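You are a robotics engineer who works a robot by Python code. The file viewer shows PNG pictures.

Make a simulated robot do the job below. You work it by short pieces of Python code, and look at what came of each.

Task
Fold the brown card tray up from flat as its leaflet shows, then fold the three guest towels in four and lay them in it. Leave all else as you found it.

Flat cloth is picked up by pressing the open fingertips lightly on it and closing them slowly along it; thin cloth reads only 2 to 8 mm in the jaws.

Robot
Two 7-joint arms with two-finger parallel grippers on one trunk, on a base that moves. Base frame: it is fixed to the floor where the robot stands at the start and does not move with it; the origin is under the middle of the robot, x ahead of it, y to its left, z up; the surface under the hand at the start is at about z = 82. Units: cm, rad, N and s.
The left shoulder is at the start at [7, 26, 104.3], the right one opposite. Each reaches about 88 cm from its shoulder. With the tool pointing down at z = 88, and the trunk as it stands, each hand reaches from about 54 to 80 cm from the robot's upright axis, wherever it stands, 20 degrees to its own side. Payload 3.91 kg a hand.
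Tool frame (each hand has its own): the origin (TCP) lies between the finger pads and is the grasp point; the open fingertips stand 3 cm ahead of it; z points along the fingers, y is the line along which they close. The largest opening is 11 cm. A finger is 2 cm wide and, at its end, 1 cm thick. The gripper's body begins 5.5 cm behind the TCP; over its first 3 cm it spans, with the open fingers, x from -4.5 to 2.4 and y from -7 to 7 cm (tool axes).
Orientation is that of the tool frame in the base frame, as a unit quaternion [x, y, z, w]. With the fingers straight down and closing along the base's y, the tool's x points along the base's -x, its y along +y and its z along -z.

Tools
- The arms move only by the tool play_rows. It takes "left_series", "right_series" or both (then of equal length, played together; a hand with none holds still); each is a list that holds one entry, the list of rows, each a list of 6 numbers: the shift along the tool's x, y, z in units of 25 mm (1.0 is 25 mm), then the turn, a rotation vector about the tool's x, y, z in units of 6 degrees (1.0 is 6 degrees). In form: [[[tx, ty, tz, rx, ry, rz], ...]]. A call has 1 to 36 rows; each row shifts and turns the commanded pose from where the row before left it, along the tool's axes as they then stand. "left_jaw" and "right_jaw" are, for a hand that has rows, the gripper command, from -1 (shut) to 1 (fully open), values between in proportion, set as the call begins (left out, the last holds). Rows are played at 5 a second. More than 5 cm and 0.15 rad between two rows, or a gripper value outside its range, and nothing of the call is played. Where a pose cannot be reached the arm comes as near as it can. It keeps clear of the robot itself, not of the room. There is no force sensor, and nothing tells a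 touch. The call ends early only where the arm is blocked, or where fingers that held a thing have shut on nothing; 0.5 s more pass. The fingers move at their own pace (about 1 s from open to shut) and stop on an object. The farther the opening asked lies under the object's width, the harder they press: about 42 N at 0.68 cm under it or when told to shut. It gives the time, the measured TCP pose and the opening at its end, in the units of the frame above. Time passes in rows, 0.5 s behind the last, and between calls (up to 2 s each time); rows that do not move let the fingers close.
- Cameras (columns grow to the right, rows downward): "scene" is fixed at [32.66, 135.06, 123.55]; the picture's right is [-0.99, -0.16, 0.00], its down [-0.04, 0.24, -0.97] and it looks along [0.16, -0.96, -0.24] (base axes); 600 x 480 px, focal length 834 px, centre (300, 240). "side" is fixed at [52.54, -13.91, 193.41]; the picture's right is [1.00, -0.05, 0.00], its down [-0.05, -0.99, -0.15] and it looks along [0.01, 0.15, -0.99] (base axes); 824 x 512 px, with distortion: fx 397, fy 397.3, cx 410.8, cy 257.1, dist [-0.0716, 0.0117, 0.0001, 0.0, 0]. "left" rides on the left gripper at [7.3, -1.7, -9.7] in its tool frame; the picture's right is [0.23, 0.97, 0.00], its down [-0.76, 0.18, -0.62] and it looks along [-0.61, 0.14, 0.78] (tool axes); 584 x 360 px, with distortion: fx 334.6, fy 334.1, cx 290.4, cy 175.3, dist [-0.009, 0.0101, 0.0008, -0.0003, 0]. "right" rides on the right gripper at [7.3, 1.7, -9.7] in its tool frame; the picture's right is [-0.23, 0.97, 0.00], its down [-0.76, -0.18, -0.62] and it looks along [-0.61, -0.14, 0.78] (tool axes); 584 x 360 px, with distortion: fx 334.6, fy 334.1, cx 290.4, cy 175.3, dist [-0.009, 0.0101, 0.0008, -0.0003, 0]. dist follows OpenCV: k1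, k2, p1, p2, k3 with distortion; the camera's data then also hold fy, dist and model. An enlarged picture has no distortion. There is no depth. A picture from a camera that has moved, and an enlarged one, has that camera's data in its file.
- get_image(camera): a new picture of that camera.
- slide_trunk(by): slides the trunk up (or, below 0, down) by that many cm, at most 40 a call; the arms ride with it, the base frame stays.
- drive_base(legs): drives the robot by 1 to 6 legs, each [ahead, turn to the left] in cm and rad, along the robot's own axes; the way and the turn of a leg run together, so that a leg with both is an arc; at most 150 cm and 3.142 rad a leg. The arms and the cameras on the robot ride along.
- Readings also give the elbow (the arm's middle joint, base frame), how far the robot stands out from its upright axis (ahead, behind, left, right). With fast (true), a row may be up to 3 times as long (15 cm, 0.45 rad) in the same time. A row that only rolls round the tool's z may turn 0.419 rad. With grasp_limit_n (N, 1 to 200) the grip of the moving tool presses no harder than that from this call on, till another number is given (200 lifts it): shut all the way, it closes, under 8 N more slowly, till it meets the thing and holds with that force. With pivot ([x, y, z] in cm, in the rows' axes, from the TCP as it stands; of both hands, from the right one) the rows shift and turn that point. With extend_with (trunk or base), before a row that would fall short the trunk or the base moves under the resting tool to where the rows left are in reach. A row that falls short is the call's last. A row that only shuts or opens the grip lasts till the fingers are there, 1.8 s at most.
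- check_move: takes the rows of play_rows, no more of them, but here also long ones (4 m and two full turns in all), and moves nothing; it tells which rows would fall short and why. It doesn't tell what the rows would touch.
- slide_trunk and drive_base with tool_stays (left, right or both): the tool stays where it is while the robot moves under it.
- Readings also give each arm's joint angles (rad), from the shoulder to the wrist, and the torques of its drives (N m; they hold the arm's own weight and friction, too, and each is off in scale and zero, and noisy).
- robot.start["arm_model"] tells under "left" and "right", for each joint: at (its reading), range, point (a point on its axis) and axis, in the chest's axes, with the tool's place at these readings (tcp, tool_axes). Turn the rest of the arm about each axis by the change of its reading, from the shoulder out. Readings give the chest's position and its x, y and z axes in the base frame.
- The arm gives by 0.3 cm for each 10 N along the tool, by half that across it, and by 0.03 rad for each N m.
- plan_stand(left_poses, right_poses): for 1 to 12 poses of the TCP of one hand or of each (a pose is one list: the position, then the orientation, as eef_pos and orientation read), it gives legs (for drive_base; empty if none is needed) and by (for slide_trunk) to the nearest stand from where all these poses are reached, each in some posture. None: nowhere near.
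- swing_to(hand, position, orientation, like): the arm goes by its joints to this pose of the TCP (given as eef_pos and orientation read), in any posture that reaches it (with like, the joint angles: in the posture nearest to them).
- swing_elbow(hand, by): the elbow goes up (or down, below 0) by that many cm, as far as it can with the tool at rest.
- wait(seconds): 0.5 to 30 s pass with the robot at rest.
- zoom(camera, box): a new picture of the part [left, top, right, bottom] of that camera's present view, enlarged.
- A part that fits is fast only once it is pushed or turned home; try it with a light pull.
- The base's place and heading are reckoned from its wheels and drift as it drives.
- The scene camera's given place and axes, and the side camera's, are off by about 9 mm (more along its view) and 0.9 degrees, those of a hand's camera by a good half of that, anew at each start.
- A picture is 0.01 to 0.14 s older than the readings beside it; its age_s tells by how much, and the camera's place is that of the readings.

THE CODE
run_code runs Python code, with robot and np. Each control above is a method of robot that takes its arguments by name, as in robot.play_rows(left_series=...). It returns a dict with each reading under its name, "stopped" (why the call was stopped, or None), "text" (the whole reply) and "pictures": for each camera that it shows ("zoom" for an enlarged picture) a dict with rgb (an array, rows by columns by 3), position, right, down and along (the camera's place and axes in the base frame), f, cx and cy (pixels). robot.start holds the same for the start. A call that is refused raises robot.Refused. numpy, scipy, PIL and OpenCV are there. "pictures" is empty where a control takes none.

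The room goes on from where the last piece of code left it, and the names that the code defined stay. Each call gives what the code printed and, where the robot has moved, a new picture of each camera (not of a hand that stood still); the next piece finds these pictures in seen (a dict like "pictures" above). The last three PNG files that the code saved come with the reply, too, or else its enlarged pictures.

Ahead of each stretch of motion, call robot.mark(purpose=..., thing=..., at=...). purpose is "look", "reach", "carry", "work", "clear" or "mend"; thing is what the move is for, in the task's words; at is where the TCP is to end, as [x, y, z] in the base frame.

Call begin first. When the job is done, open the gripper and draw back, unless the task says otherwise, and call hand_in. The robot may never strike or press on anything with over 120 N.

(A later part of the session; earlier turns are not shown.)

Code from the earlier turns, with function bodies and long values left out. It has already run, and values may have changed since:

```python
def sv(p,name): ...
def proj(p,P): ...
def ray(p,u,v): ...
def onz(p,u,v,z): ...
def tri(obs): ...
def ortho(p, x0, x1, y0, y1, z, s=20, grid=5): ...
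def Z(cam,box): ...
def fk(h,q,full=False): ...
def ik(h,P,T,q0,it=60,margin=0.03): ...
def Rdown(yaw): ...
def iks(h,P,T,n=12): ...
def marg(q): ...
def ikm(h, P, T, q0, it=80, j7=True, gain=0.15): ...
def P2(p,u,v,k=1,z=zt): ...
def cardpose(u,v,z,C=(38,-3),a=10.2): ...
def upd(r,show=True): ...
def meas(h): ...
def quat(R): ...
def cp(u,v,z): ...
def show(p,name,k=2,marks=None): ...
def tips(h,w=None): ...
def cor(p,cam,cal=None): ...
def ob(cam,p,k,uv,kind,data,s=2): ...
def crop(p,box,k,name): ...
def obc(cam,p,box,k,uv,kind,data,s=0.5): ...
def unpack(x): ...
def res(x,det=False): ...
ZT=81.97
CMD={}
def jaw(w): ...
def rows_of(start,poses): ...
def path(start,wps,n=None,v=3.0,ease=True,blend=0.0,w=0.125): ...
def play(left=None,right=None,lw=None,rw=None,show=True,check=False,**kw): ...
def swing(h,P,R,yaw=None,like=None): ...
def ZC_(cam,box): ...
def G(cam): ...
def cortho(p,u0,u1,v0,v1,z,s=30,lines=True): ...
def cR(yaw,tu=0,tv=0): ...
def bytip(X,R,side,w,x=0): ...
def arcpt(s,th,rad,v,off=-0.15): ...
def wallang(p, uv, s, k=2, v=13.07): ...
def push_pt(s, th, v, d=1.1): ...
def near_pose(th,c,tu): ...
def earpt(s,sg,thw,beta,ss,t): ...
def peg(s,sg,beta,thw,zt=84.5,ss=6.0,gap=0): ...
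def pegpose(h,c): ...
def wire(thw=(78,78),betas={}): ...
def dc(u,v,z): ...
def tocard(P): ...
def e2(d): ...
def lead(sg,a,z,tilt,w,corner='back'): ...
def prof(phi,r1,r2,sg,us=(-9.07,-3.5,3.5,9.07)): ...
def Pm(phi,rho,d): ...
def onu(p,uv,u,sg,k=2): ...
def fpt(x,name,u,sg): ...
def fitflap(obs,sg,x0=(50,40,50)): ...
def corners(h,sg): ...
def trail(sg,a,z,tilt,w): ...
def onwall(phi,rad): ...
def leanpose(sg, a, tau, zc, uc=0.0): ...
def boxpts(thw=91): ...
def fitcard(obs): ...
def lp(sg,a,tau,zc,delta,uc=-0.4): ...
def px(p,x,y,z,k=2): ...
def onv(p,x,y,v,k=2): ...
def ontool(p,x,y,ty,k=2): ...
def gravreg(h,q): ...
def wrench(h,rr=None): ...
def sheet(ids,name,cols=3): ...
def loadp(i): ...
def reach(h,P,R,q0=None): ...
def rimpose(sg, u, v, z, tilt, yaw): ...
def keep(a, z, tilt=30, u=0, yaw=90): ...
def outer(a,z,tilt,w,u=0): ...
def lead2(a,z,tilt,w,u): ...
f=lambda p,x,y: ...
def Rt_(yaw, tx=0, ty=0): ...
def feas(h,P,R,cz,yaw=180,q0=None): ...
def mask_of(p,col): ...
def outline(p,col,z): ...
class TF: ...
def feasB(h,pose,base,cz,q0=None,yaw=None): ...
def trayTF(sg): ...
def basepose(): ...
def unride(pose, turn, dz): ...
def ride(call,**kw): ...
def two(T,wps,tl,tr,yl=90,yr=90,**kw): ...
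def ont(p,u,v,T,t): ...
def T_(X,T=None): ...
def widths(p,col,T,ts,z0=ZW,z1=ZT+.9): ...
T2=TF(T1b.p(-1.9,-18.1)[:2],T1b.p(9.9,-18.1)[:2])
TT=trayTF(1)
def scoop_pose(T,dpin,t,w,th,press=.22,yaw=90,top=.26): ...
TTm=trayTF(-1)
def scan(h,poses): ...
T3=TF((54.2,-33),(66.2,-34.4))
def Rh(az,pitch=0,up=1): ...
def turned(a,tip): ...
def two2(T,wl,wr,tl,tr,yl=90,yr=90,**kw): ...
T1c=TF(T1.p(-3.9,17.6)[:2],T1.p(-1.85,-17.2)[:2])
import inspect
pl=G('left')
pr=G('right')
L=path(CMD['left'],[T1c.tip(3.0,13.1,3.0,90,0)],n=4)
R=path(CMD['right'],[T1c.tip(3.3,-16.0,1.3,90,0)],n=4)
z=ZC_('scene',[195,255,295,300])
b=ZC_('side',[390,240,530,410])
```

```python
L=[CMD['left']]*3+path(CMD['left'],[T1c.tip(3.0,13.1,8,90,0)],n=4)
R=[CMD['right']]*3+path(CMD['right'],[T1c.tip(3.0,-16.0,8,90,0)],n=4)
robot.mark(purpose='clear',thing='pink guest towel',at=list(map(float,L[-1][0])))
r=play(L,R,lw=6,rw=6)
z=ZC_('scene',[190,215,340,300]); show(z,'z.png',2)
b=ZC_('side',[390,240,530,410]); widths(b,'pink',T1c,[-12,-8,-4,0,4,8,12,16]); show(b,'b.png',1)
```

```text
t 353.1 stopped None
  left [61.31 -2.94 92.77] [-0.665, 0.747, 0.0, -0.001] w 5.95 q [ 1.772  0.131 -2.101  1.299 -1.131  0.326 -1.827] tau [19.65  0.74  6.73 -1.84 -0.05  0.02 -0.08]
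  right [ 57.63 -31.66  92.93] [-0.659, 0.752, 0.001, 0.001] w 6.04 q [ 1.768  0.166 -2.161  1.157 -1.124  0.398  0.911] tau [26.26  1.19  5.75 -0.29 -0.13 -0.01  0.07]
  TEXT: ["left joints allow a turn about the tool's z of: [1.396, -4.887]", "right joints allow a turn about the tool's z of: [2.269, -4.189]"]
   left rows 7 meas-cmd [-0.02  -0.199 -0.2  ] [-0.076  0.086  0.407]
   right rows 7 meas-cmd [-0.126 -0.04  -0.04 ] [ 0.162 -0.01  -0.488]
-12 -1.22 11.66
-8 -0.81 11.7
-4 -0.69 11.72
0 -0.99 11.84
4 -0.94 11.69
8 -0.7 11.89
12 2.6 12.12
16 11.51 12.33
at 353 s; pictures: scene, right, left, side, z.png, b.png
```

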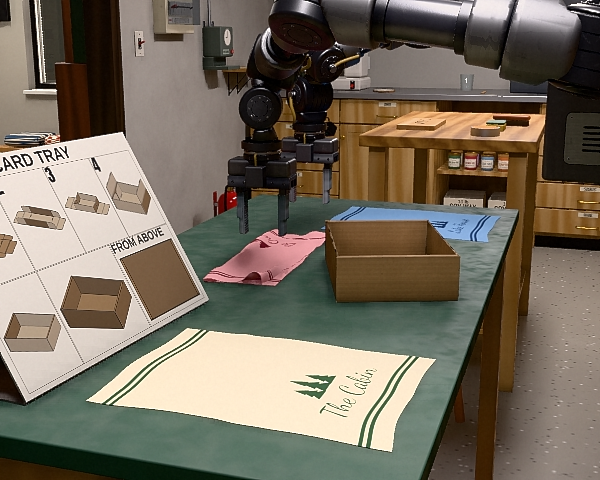

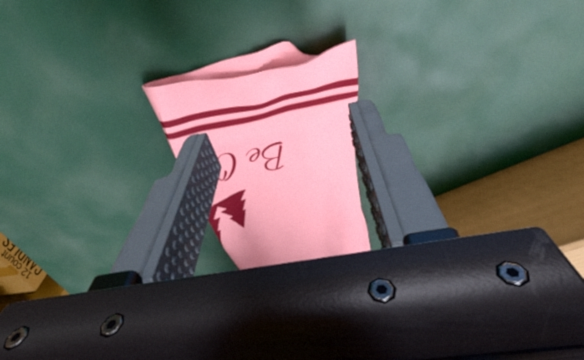

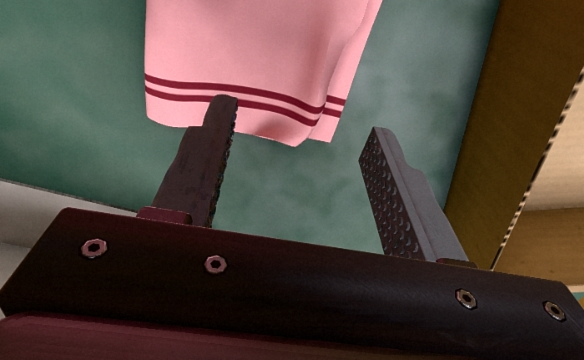

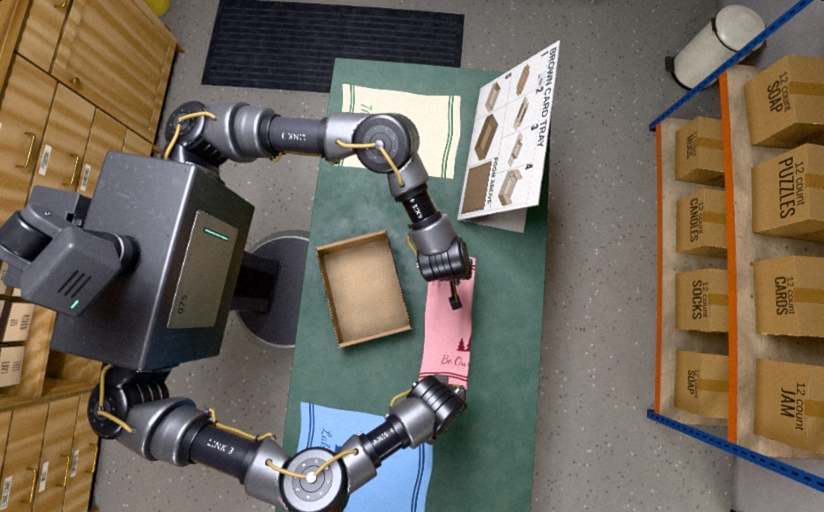

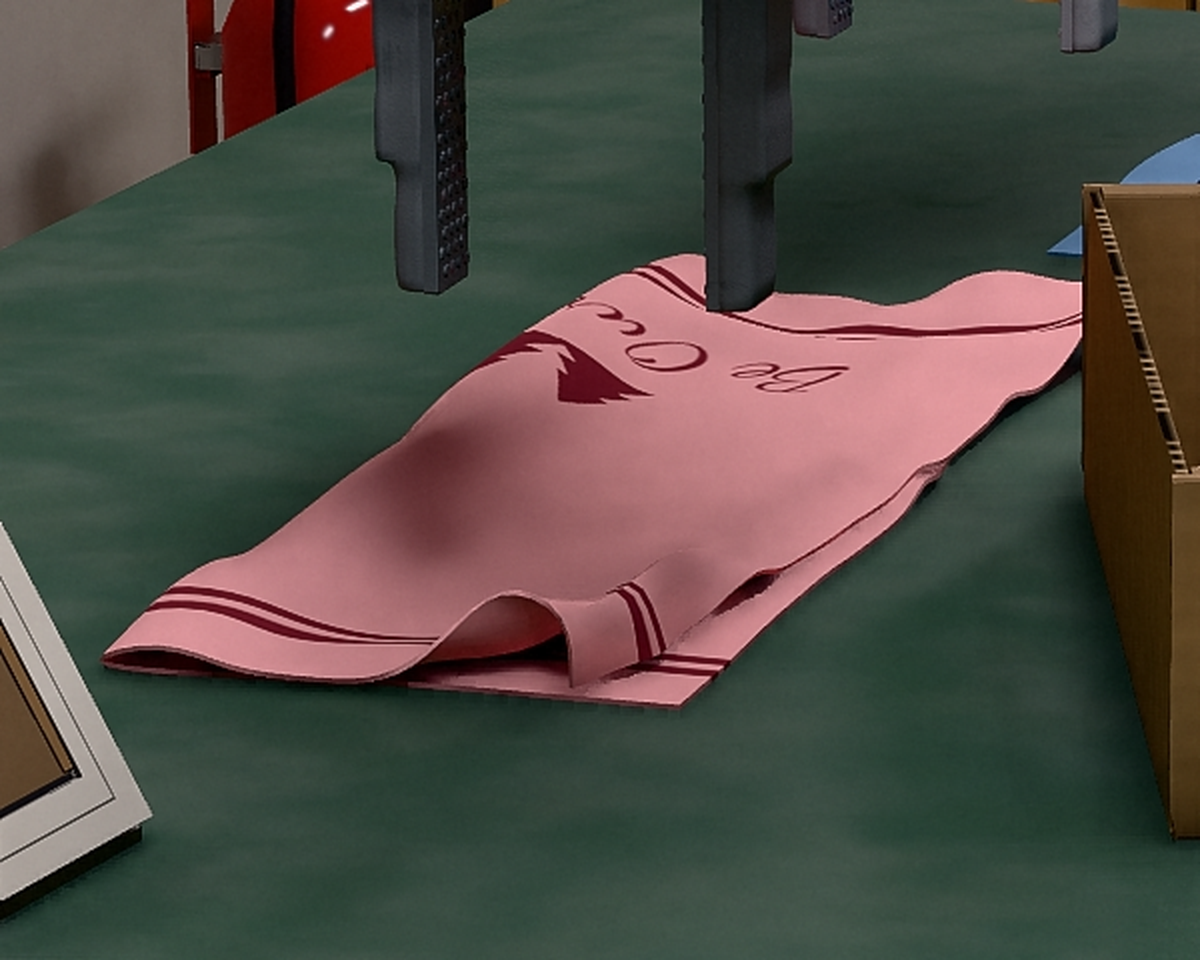

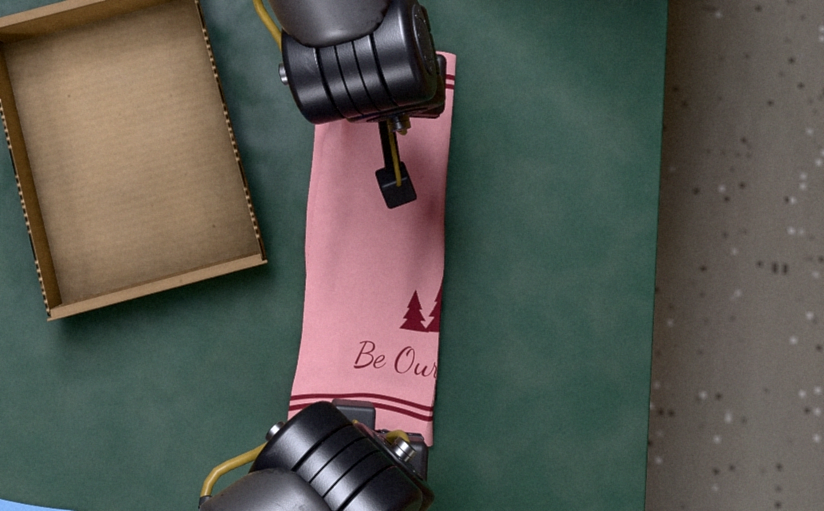

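```python
pl=G('left'); pr=G('right')
for nm,p in (('left',pl),('right',pr),('side',b)):
    o=T1c.inv(outline(p,'pink',ZT+.4))
    print(nm,[(d,o[abs(o[:,0]-d)<.3,1].min().round(1),o[abs(o[:,0]-d)<.3,1].max().round(1)) for d in range(-1,13) if (abs(o[:,0]-d)<.3).any()])
print(TT.o,TT.n,TT.e,TT.a, TTm.n,TTm.e,TTm.a)
print(T1c.p(5.6,0))
show(pl,'l.png'); show(pr,'r.png')
```

```text
left [(0, np.float64(8.1), np.float64(17.7)), (1, np.float64(8.4), np.float64(17.9)), (2, np.float64(8.6), np.float64(18.7)), (3, np.float64(8.8), np.float64(18.5)), (4, np.float64(9.1), np.float64(18.4)), (5, np.float64(9.3), np.float64(18.4)), (6, np.float64(9.6), np.float64(18.4)), (7, np.float64(9.8), np.float64(15.8)), (8, np.float64(10.0), np.float64(17.2)), (9, np.float64(10.3), np.float64(18.6)), (10, np.float64(10.5), np.float64(18.9)), (11, np.float64(10.7), np.float64(19.0)), (12, np.float64(11.0), np.float64(18.8))]
right [(-1, np.float64(-17.1), np.float64(2.7)), (0, np.float64(-16.9), np.float64(2.7)), (1, np.float64(-16.8), np.float64(2.7)), (2, np.float64(-17.9), np.float64(2.7)), (3, np.float64(-17.9), np.float64(2.6)), (4, np.float64(-17.8), np.float64(2.6)), (5, np.float64(-17.7), np.float64(2.6)), (6, np.float64(-17.7), np.float64(2.6)), (7, np.float64(-17.7), np.float64(2.6)), (8, np.float64(-17.6), np.float64(2.6)), (9, np.float64(-17.5), np.float64(2.5)), (10, np.float64(-17.5), np.float64(2.5)), (11, np.float64(-17.5), np.float64(2.5)), (12, np.float64(-17.3), np.float64(2.4))]
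side [(-1, np.float64(-16.1), np.float64(8.1)), (0, np.float64(-15.1), np.float64(11.0)), (1, np.float64(-14.5), np.float64(11.3)), (2, np.float64(-14.5), np.float64(11.5)), (3, np.float64(-14.6), np.float64(11.9)), (4, np.float64(-14.6), np.float64(12.1)), (5, np.float64(-16.5), np.float64(11.9)), (6, np.float64(-17.2), np.float64(9.4)), (7, np.float64(-17.3), np.float64(10.8)), (8, np.float64(-16.6), np.float64(12.0)), (9, np.float64(-16.7), np.float64(12.0)), (10, np.float64(-17.3), np.float64(12.3)), (11, np.float64(-17.8), np.float64(18.5)), (12, np.float64(-11.8), np.float64(18.4))]
[39.859 -5.52 ] [-0.197  0.98 ] [-0.98  -0.197] 101.35984226582745 [ 0.197 -0.98 ] [0.98  0.197] -78.64015773417255
[ 62.301 -16.061  81.97 ]
at 353 s; pictures: l.png, r.png
```

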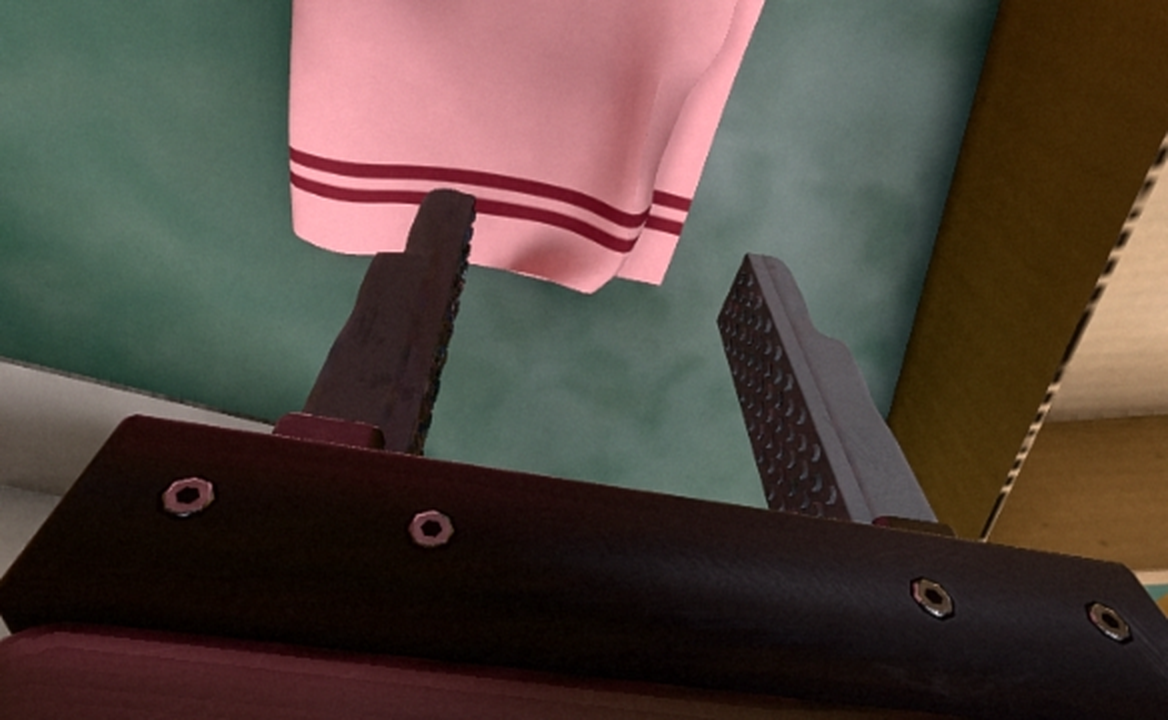

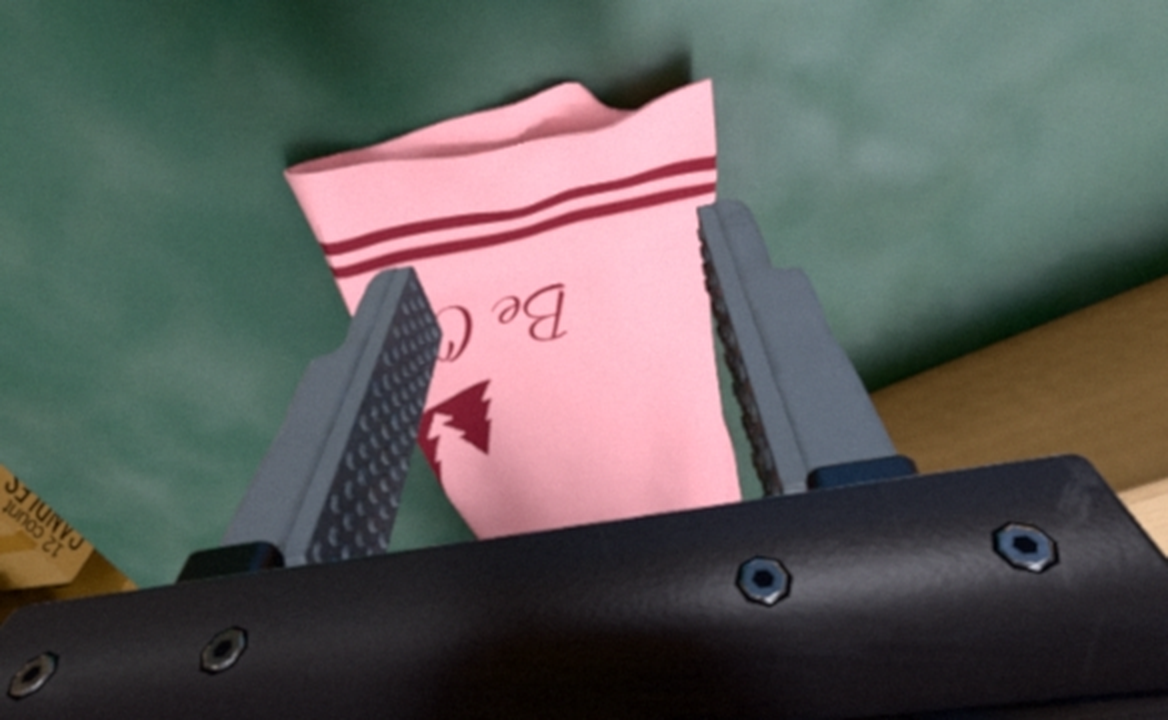

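```python
scan('right',[T1c.tip(5.5,0.6,4,180),T1c.tip(5.5,0.6,0,180),T1c.tip(5.5,0.6,15,180),T1c.tip(4,0.6,24,180),TT.tip(2,-8,25,90,15),TT.tip(8,0,24,90,22),TT.tip(8,0,15,90,22),TT.tip(5,0,11,90,20),TT.tip(0,0,6,90,14),TT.tip(-4.5,0,1.8,90,5),TT.tip(-4.5,0,14,90,5)])
for P in [(54,20,112),(56,22,112),(58,24,114),(50,28,112)]:
    scan('left',[(np.array(P,float),T1c.R(90))])
print(T2.o,T2.a,T3.o,T3.a)
```

```text
['0.0/0.07/j2', '0.0/0.04/j2', '0.0/0.10/j2', '0.0/0.12/j2', '0.0/0.33/j2', '0.0/0.39/j2', '0.0/0.36/j2', '0.0/0.39/j2', '0.0/0.42/j2', '0.0/0.39/j2', '0.0/0.42/j2']
['0.0/0.22/j5']
['0.0/0.20/j5']
['0.0/0.16/j5']
['0.0/0.11/j5']
[ 57.727 -32.425] 74.85683167093198 [ 60.2 -33.7] 83.34557495399342
at 353 s; pictures: none, as the robot has not moved
```

```python
R=path(CMD['right'],[T1c.tip(5.0,-3,7,160),T1c.tip(5.5,0.6,3.0,180)],n=16,blend=1.5,w=0.14)
L=path(CMD['left'],[(np.array([54,20,112.]),T1c.R(90))],n=14)
play(L,R,check=True)
robot.mark(purpose='reach',thing='pink guest towel',at=list(map(float,R[-1][0])))
r=play(L,R,rw=9,lw=4)
z=ZC_('scene',[190,205,340,300]); show(z,'z.png',2)
b=ZC_('side',[390,240,530,410]); show(b,'b.png',1)
o=T1c.inv(outline(b,'pink',ZT+.4))
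print([(d,o[abs(o[:,0]-d)<.3,1].min().round(1),o[abs(o[:,0]-d)<.3,1].max().round(1)) for d in range(-1,13) if (abs(o[:,0]-d)<.3).any()])
```

```text
every row is in reach
t 356.8 stopped None
  left [ 53.88  19.77 111.72] [-0.664, 0.748, 0.001, -0.001] w 4.15 q [ 2.372  0.702 -2.208  1.974 -1.278  0.511 -1.862] tau [12.82 -4.14  7.16 -2.66  0.04 -0.07 -0.02]
  right [ 62.18 -15.47  87.96] [0.998, -0.065, -0.002, -0.002] w 9.02 q [ 1.625 -0.328 -2.436  0.653 -0.976  0.707 -0.503] tau [26.16  2.38  2.66 -1.92 -0.11 -0.14  0.08]
  TEXT: ["left joints allow a turn about the tool's z of: [1.047, -4.887]", "right joints allow a turn about the tool's z of: [3.84, -2.618]"]
   left rows 16 meas-cmd [-0.12 -0.23 -0.28] [0.01  0.162 0.245]
   right rows 16 meas-cmd [-0.096 -0.017 -0.01 ] [ 0.243  0.215 -0.399]
[(-1, np.float64(-17.7), np.float64(-6.0)), (0, np.float64(-17.5), np.float64(-5.3)), (1, np.float64(-17.2), np.float64(-4.7)), (2, np.float64(-18.0), np.float64(-4.1)), (3, np.float64(-18.0), np.float64(-3.4)), (4, np.float64(-17.9), np.float64(-3.0)), (5, np.float64(-17.7), np.float64(-6.3)), (6, np.float64(-17.7), np.float64(-6.6)), (7, np.float64(-17.7), np.float64(-6.6)), (8, np.float64(-17.6), np.float64(-6.3)), (9, np.float64(-17.6), np.float64(-6.6)), (10, np.float64(-17.7), np.float64(-5.8)), (11, np.float64(-17.8), np.float64(-3.7)), (12, np.float64(-11.7), np.float64(-4.2))]
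at 357 s; pictures: scene, right, left, side, z.png, b.png
```

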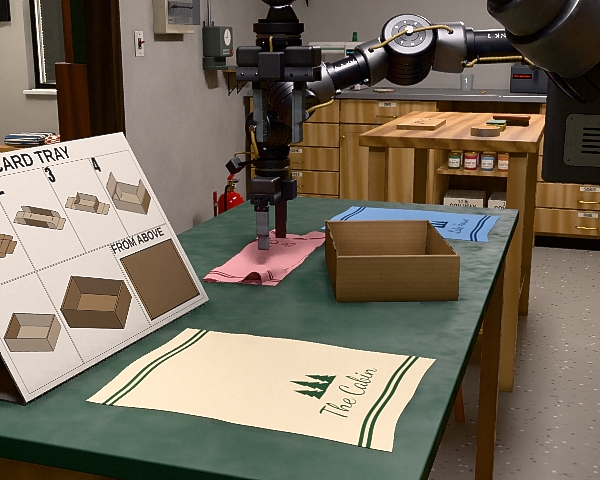

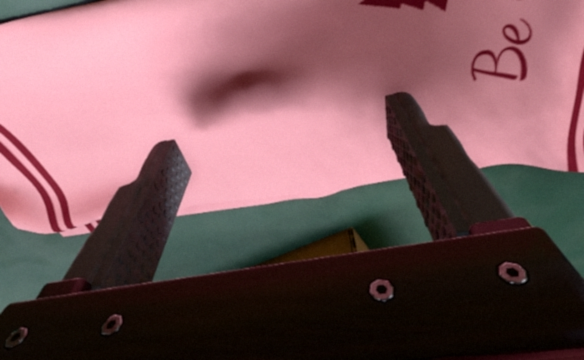

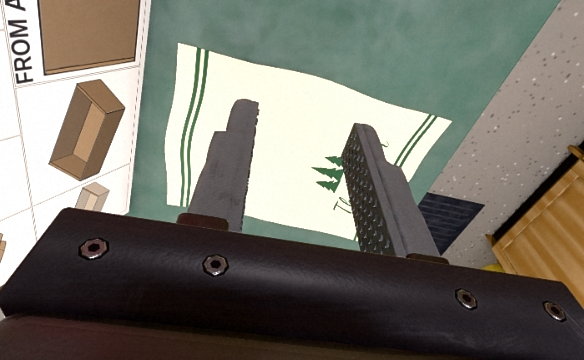

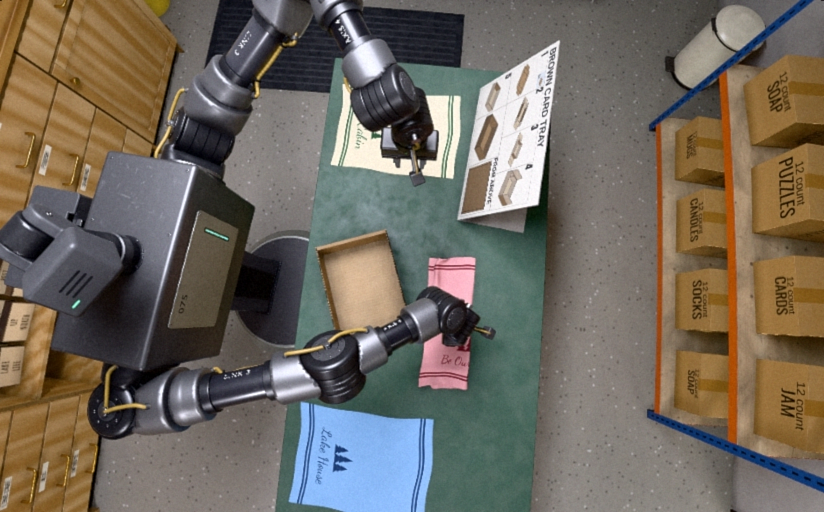

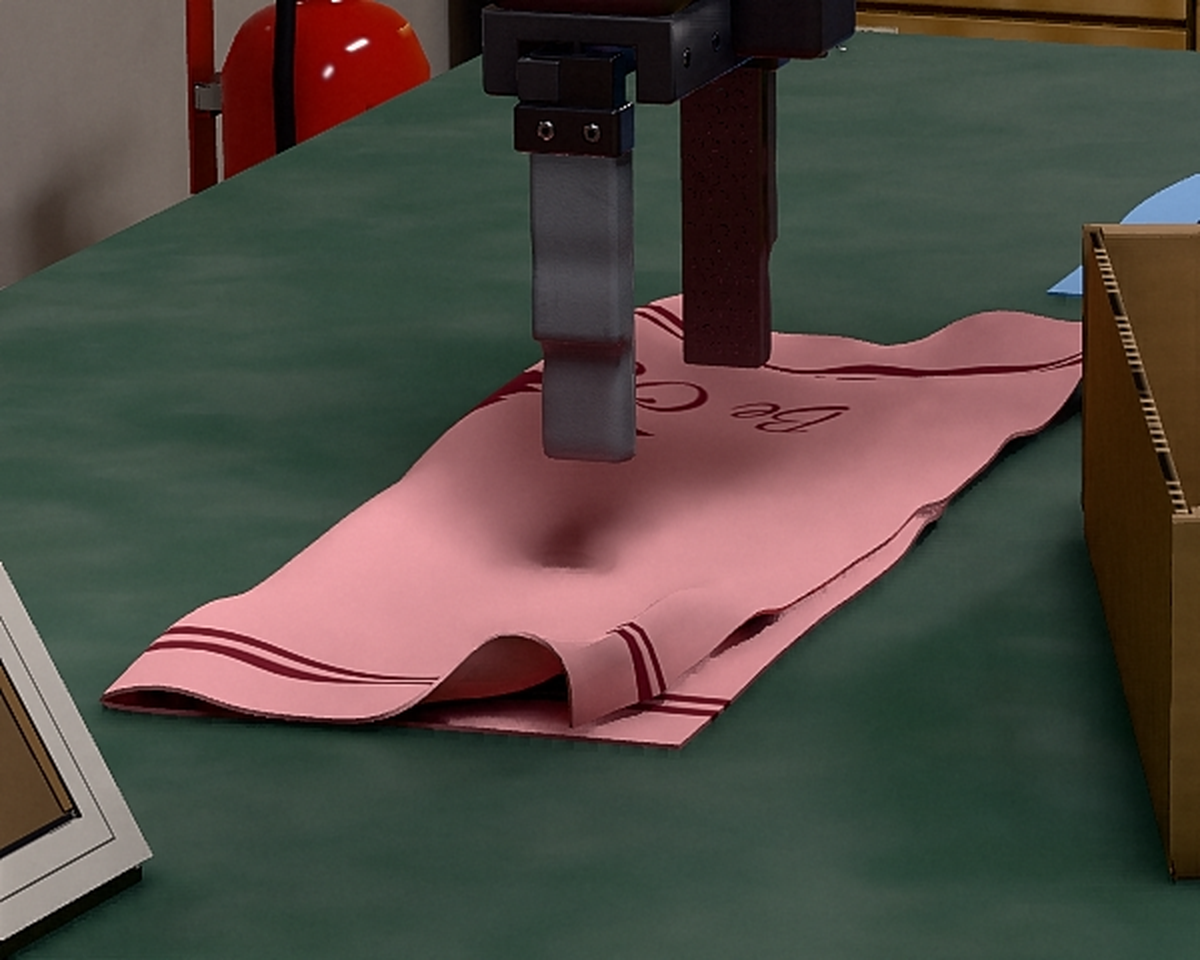

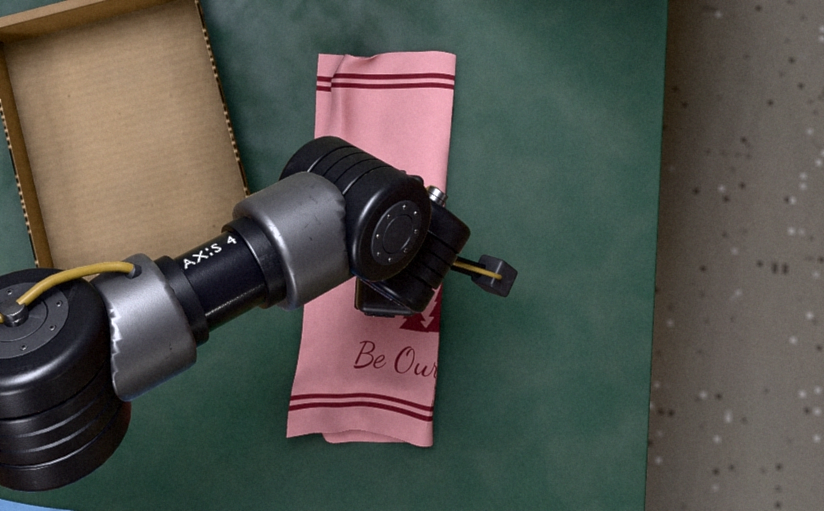

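```python
for uv in [(319,54),(385,53),(455,53),(287,437),(330,442),(385,443),(385,435),(433,445)]:
    print(uv,T1c.inv(onz(b,*uv,ZT+.4)).round(2))
R=path(CMD['right'],[T1c.tip(5.5,0.5,0.5,180),T1c.tip(5.5,0.5,0.05,180)],n=6)
robot.mark(purpose='reach',thing='pink guest towel',at=list(map(float,R[-1][0])))
r=play(None,R)
r=play(None,[CMD['right']]*2,rw=6)
z=ZC_('scene',[190,205,340,300]); show(z,'z.png',2)
pr=G('right'); show(pr,'r.png')
```

```text
(319, 54) [-0.56 17.45]
(385, 53) [ 5.7  17.93]
(455, 53) [12.33 18.34]
(287, 437) [ -1.54 -17.76]
(330, 442) [  2.37 -17.96]
(385, 443) [  7.35 -17.74]
(385, 435) [  7.31 -17.04]
(433, 445) [ 11.69 -17.64]
t 358.2 stopped None
  left [ 53.83  19.78 111.76] [-0.664, 0.748, 0.0, 0.0] w 4.15 q [ 2.37   0.702 -2.208  1.974 -1.276  0.51  -1.862] tau [12.85 -3.7   7.17 -2.55  0.05 -0.11 -0.01]
  right [ 62.18 -15.56  85.21] [0.998, -0.066, -0.002, -0.001] w 9.02 q [ 1.559 -0.353 -2.496  0.579 -0.934  0.724 -0.497] tau [23.76  0.63  1.96 -1.92  0.17 -0.07  0.08]
  TEXT: ["right joints allow a turn about the tool's z of: [3.665, -2.618]"]
   right rows 6 meas-cmd [-0.083 -0.008  0.19 ] [ 0.128  0.222 -0.513]
t 360.4 stopped None
  left [ 53.86  19.78 111.73] [-0.664, 0.748, 0.0, 0.0] w 4.15 q [ 2.37   0.702 -2.208  1.974 -1.276  0.51  -1.862] tau [13.16 -3.92  7.27 -3.12 -0.04  0.   -0.08]
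  right [ 62.13 -15.5   85.19] [0.998, -0.062, 0.001, 0.0] w 5.8 q [ 1.564 -0.346 -2.48   0.6   -0.937  0.702 -0.501] tau [23.92  1.83  2.16 -1.14 -0.14 -0.26  0.07]
  TEXT: ["right joints allow a turn about the tool's z of: [3.665, -2.618]"]
   right rows 2 meas-cmd [-0.133  0.052  0.17 ] [-0.007 -0.114 -0.056]
at 361 s; pictures: scene, right, side, z.png, r.png
```

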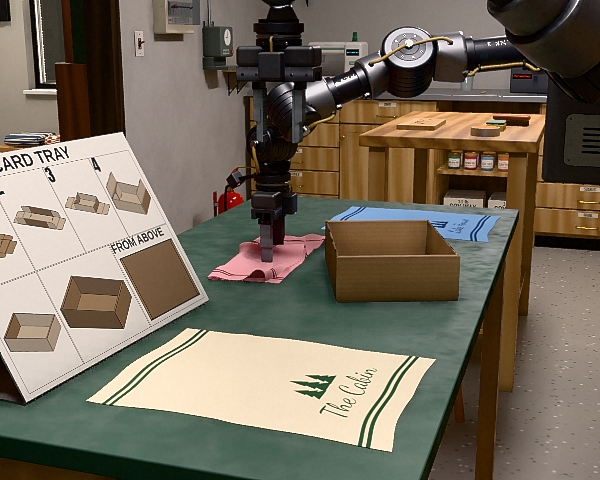

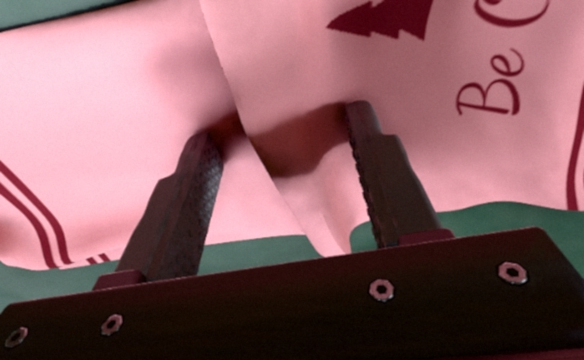

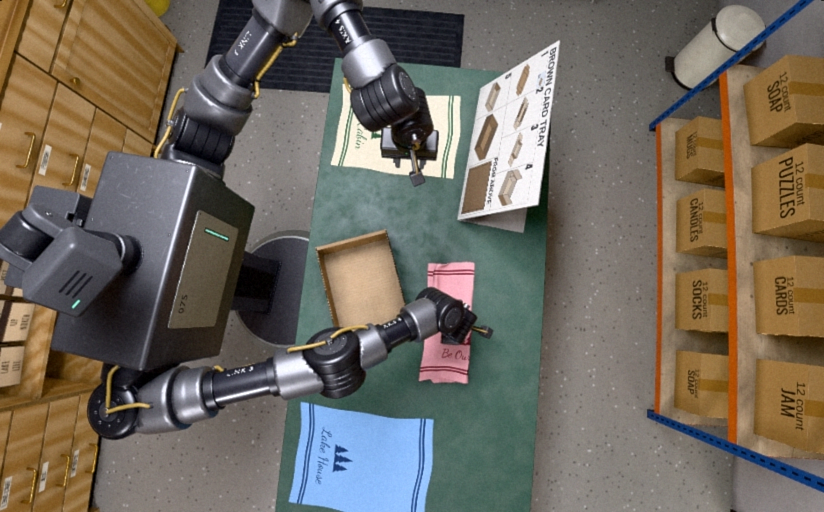

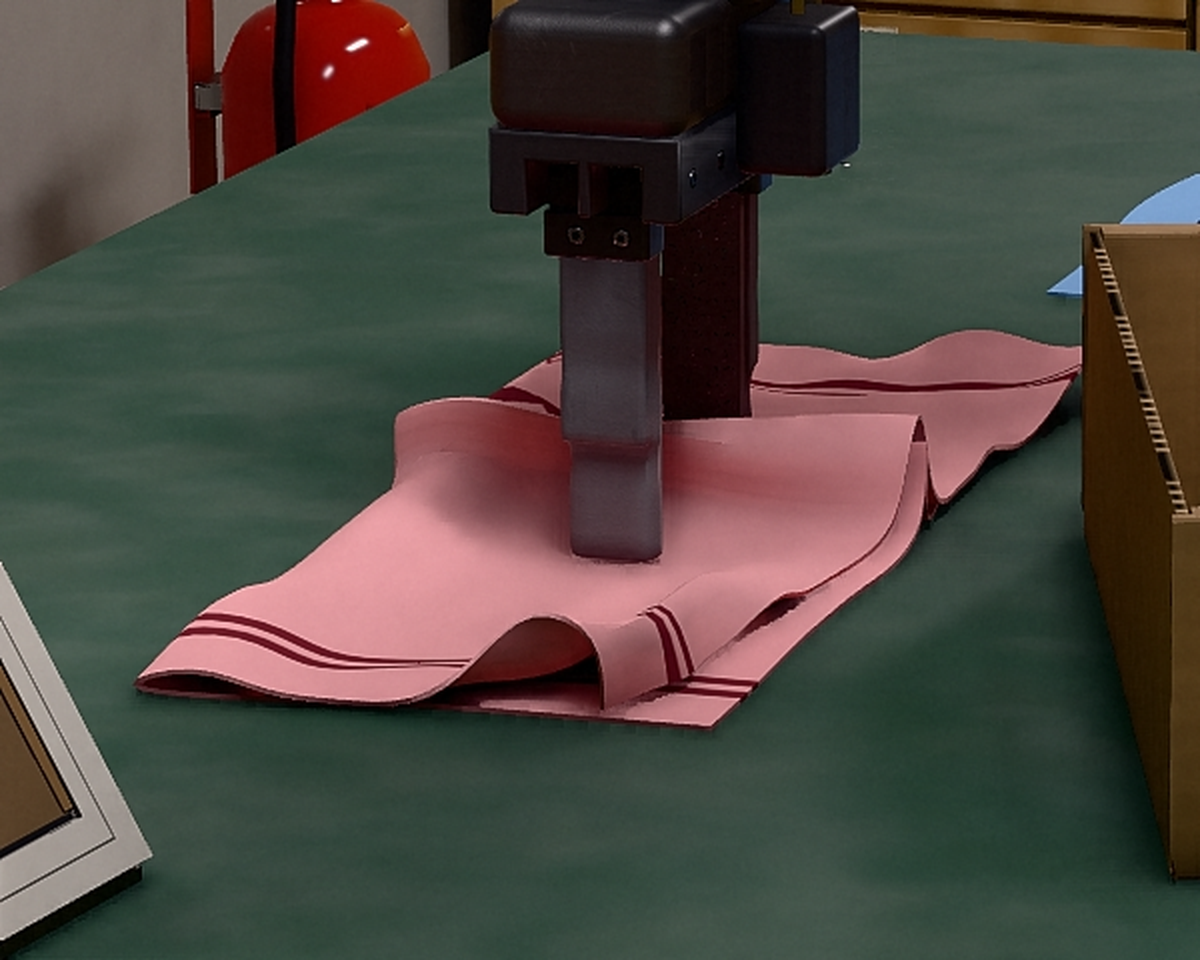

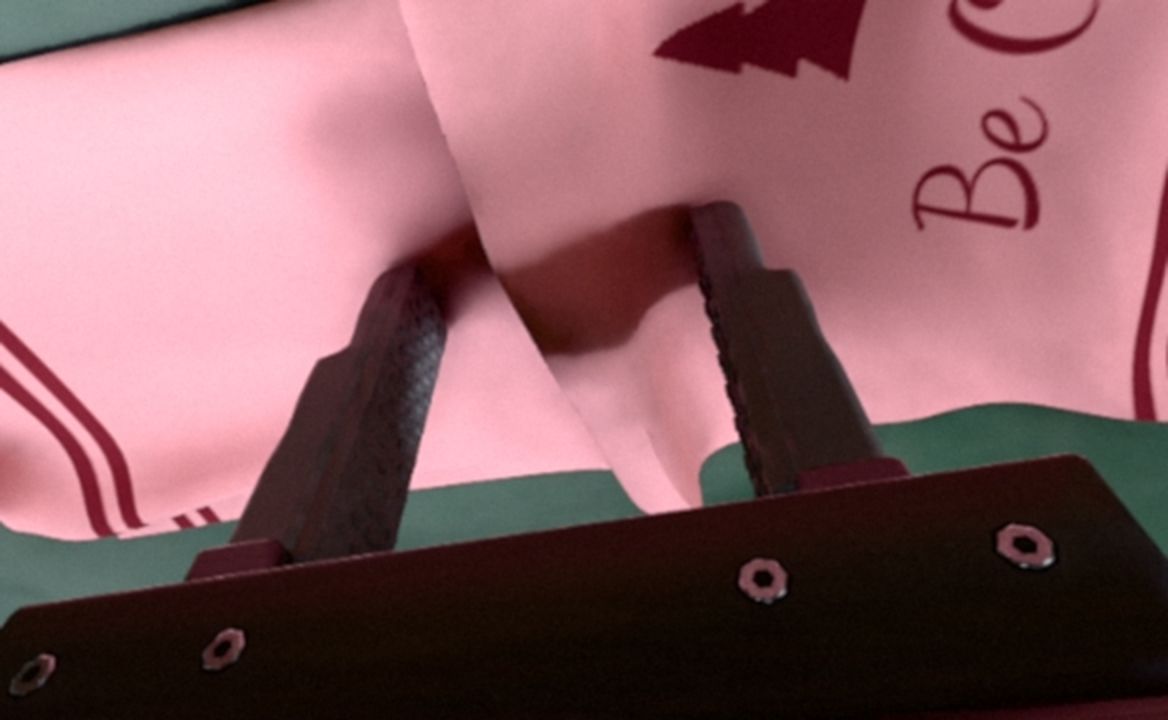

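```python
r=play(None,[CMD['right']]*2,rw=3)
r=play(None,[CMD['right']]*3,rw=0)
z=ZC_('scene',[190,205,340,300]); show(z,'z.png',2)
pr=G('right'); show(pr,'r.png')
b=ZC_('side',[390,240,530,410]); show(b,'b.png',1)
```

```text
t 361.7 stopped None
  left [ 53.81  19.8  111.75] [-0.664, 0.748, 0.0, 0.0] w 4.15 q [ 2.37   0.702 -2.208  1.974 -1.276  0.51  -1.862] tau [13.12 -3.72  7.37 -2.54 -0.01 -0.07 -0.06]
  right [ 62.18 -15.5   85.19] [0.998, -0.063, 0.002, -0.001] w 2.82 q [ 1.562 -0.347 -2.485  0.595 -0.935  0.705 -0.501] tau [23.46  2.03  1.88 -1.32 -0.1  -0.31  0.04]
  TEXT: ["right joints allow a turn about the tool's z of: [3.665, -2.618]"]
   right rows 2 meas-cmd [-0.083  0.052  0.17 ] [ 0.1   -0.236 -0.17 ]
t 367.3 stopped None
  left [ 53.81  19.8  111.75] [-0.664, 0.748, 0.0, 0.0] w 4.15 q [ 2.37   0.702 -2.208  1.974 -1.278  0.51  -1.862] tau [13.22 -3.82  7.23 -2.75  0.02 -0.06 -0.02]
  right [ 62.18 -15.49  85.22] [0.998, -0.063, 0.0, -0.001] w 0.4 q [ 1.56  -0.349 -2.489  0.588 -0.934  0.714 -0.501] tau [23.21  2.12  1.49 -1.48 -0.1  -0.39  0.07]
  TEXT: ["right joints allow a turn about the tool's z of: [3.665, -2.618]"]
   right rows 3 meas-cmd [-0.083  0.062  0.2  ] [ 0.114 -0.007 -0.17 ]
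at 367 s; pictures: scene, right, side, z.png, r.png, b.png
```

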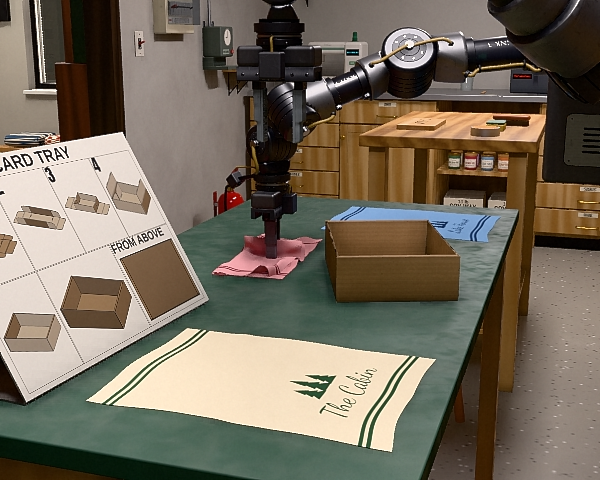

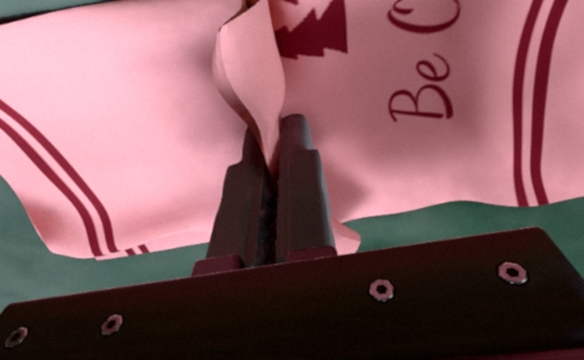

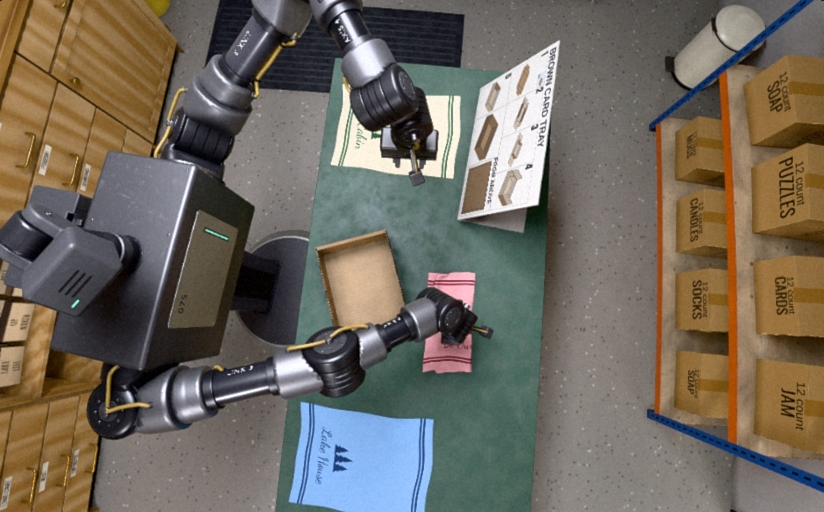

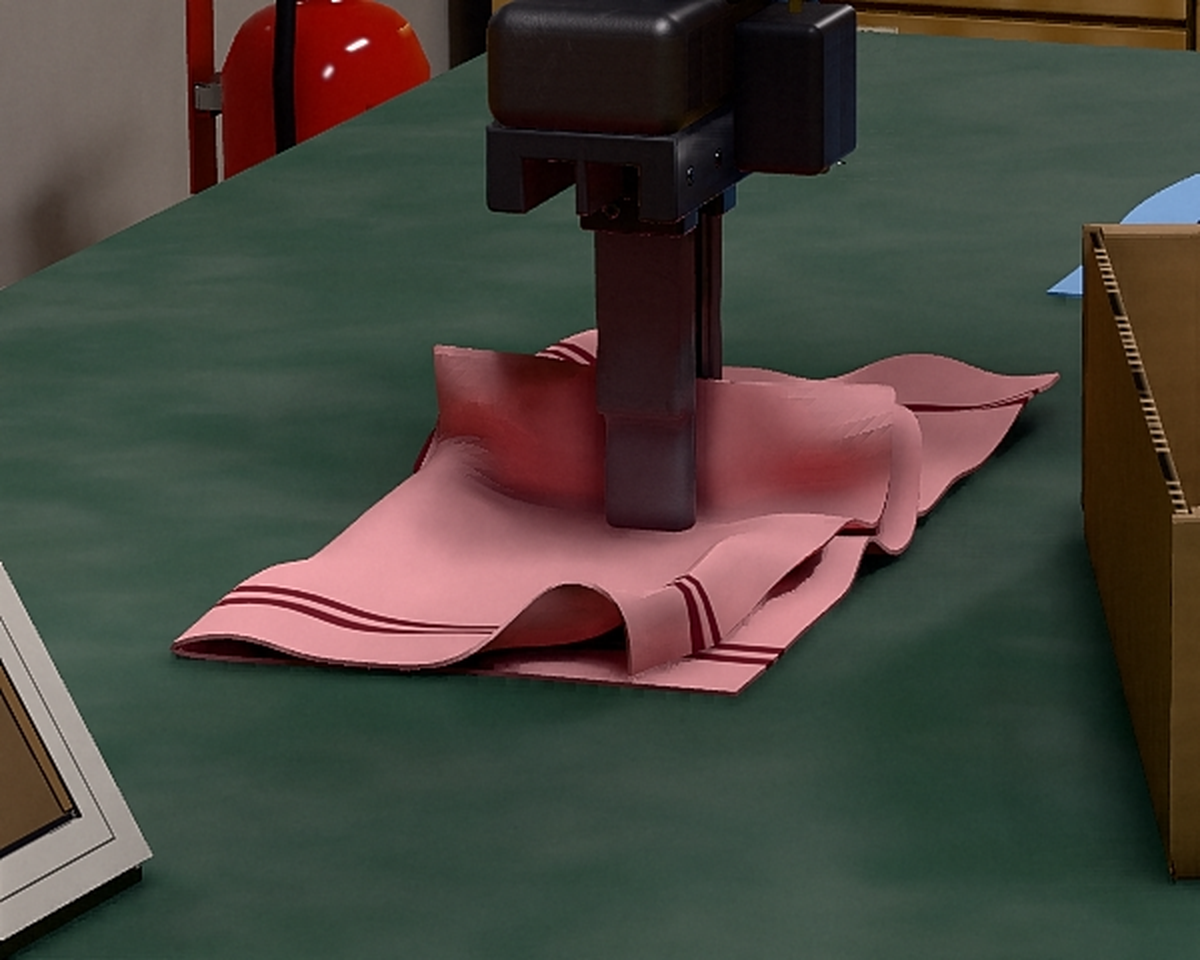

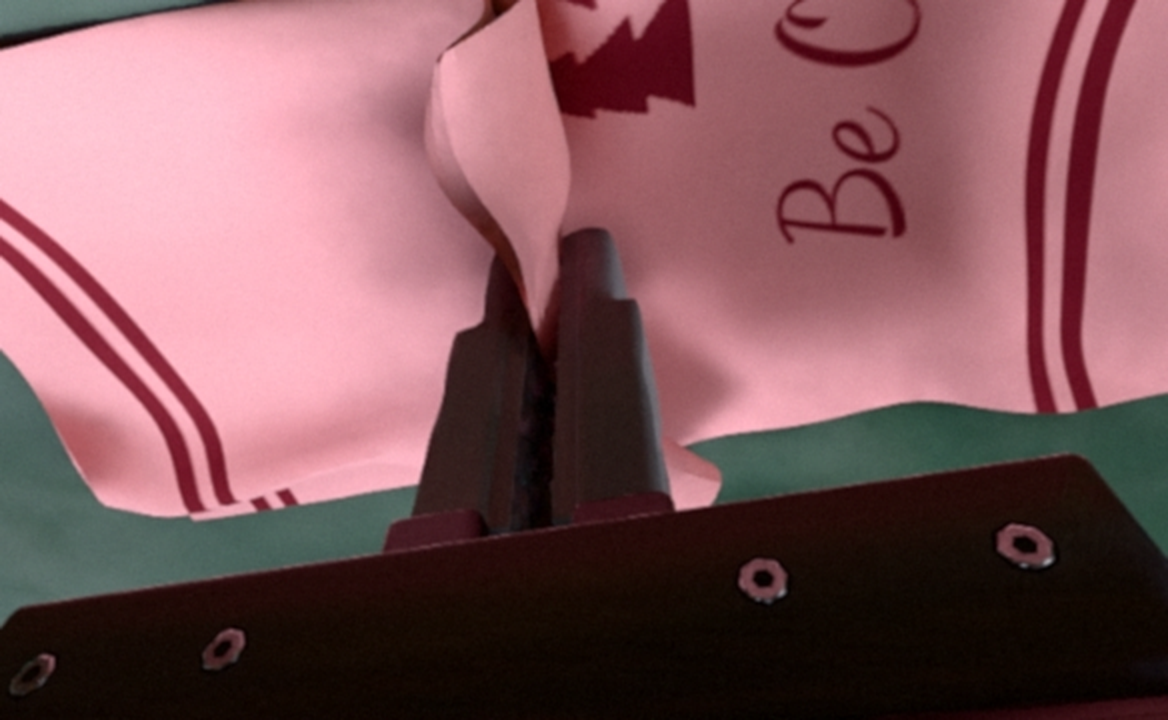

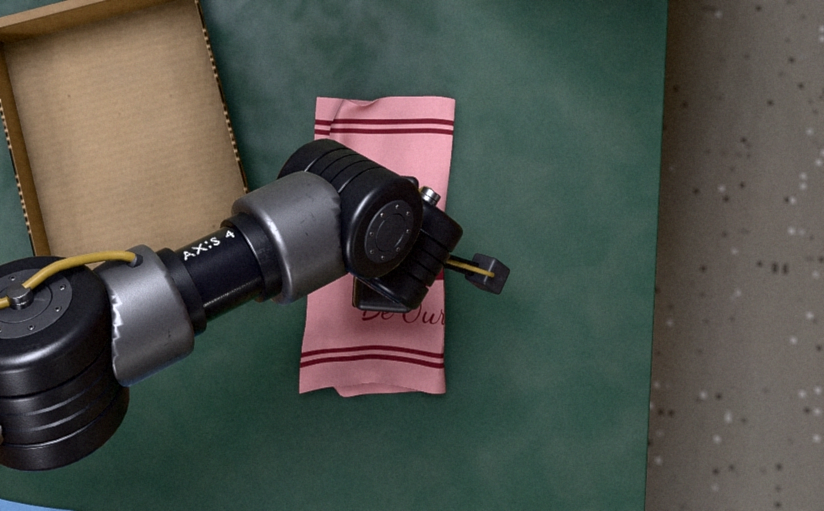

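```python
R=path(CMD['right'],[T1c.tip(5.5,0.5,14,180),T1c.tip(4.0,0.5,24,183)],n=16,blend=2)
robot.mark(purpose='work',thing='pink guest towel',at=list(map(float,R[-1][0])))
r=play(None,R)
z=ZC_('scene',[190,110,380,290]); show(z,'z.png',2)
pr=G('right'); show(pr,'r.png')
```

```text
t 370.8 stopped None
  left [ 53.87  19.77 111.73] [-0.664, 0.748, 0.001, -0.001] w 4.15 q [ 2.37   0.702 -2.208  1.974 -1.278  0.511 -1.862] tau [13.34 -3.98  7.25 -2.57 -0.01 -0.04 -0.07]
  right [ 60.68 -15.44 109.  ] [0.999, -0.038, 0.0, 0.001] w 0.37 q [ 2.049 -0.283 -2.339  0.848 -1.159  0.927 -0.592] tau [24.56  6.15  2.38 -3.08  0.07 -0.02  0.03]
  TEXT: ["right joints allow a turn about the tool's z of: [3.84, -2.793]"]
   right rows 16 meas-cmd [-0.095 -0.072  0.03 ] [-0.115  0.004 -0.303]
at 371 s; pictures: scene, right, side, z.png, r.png
```

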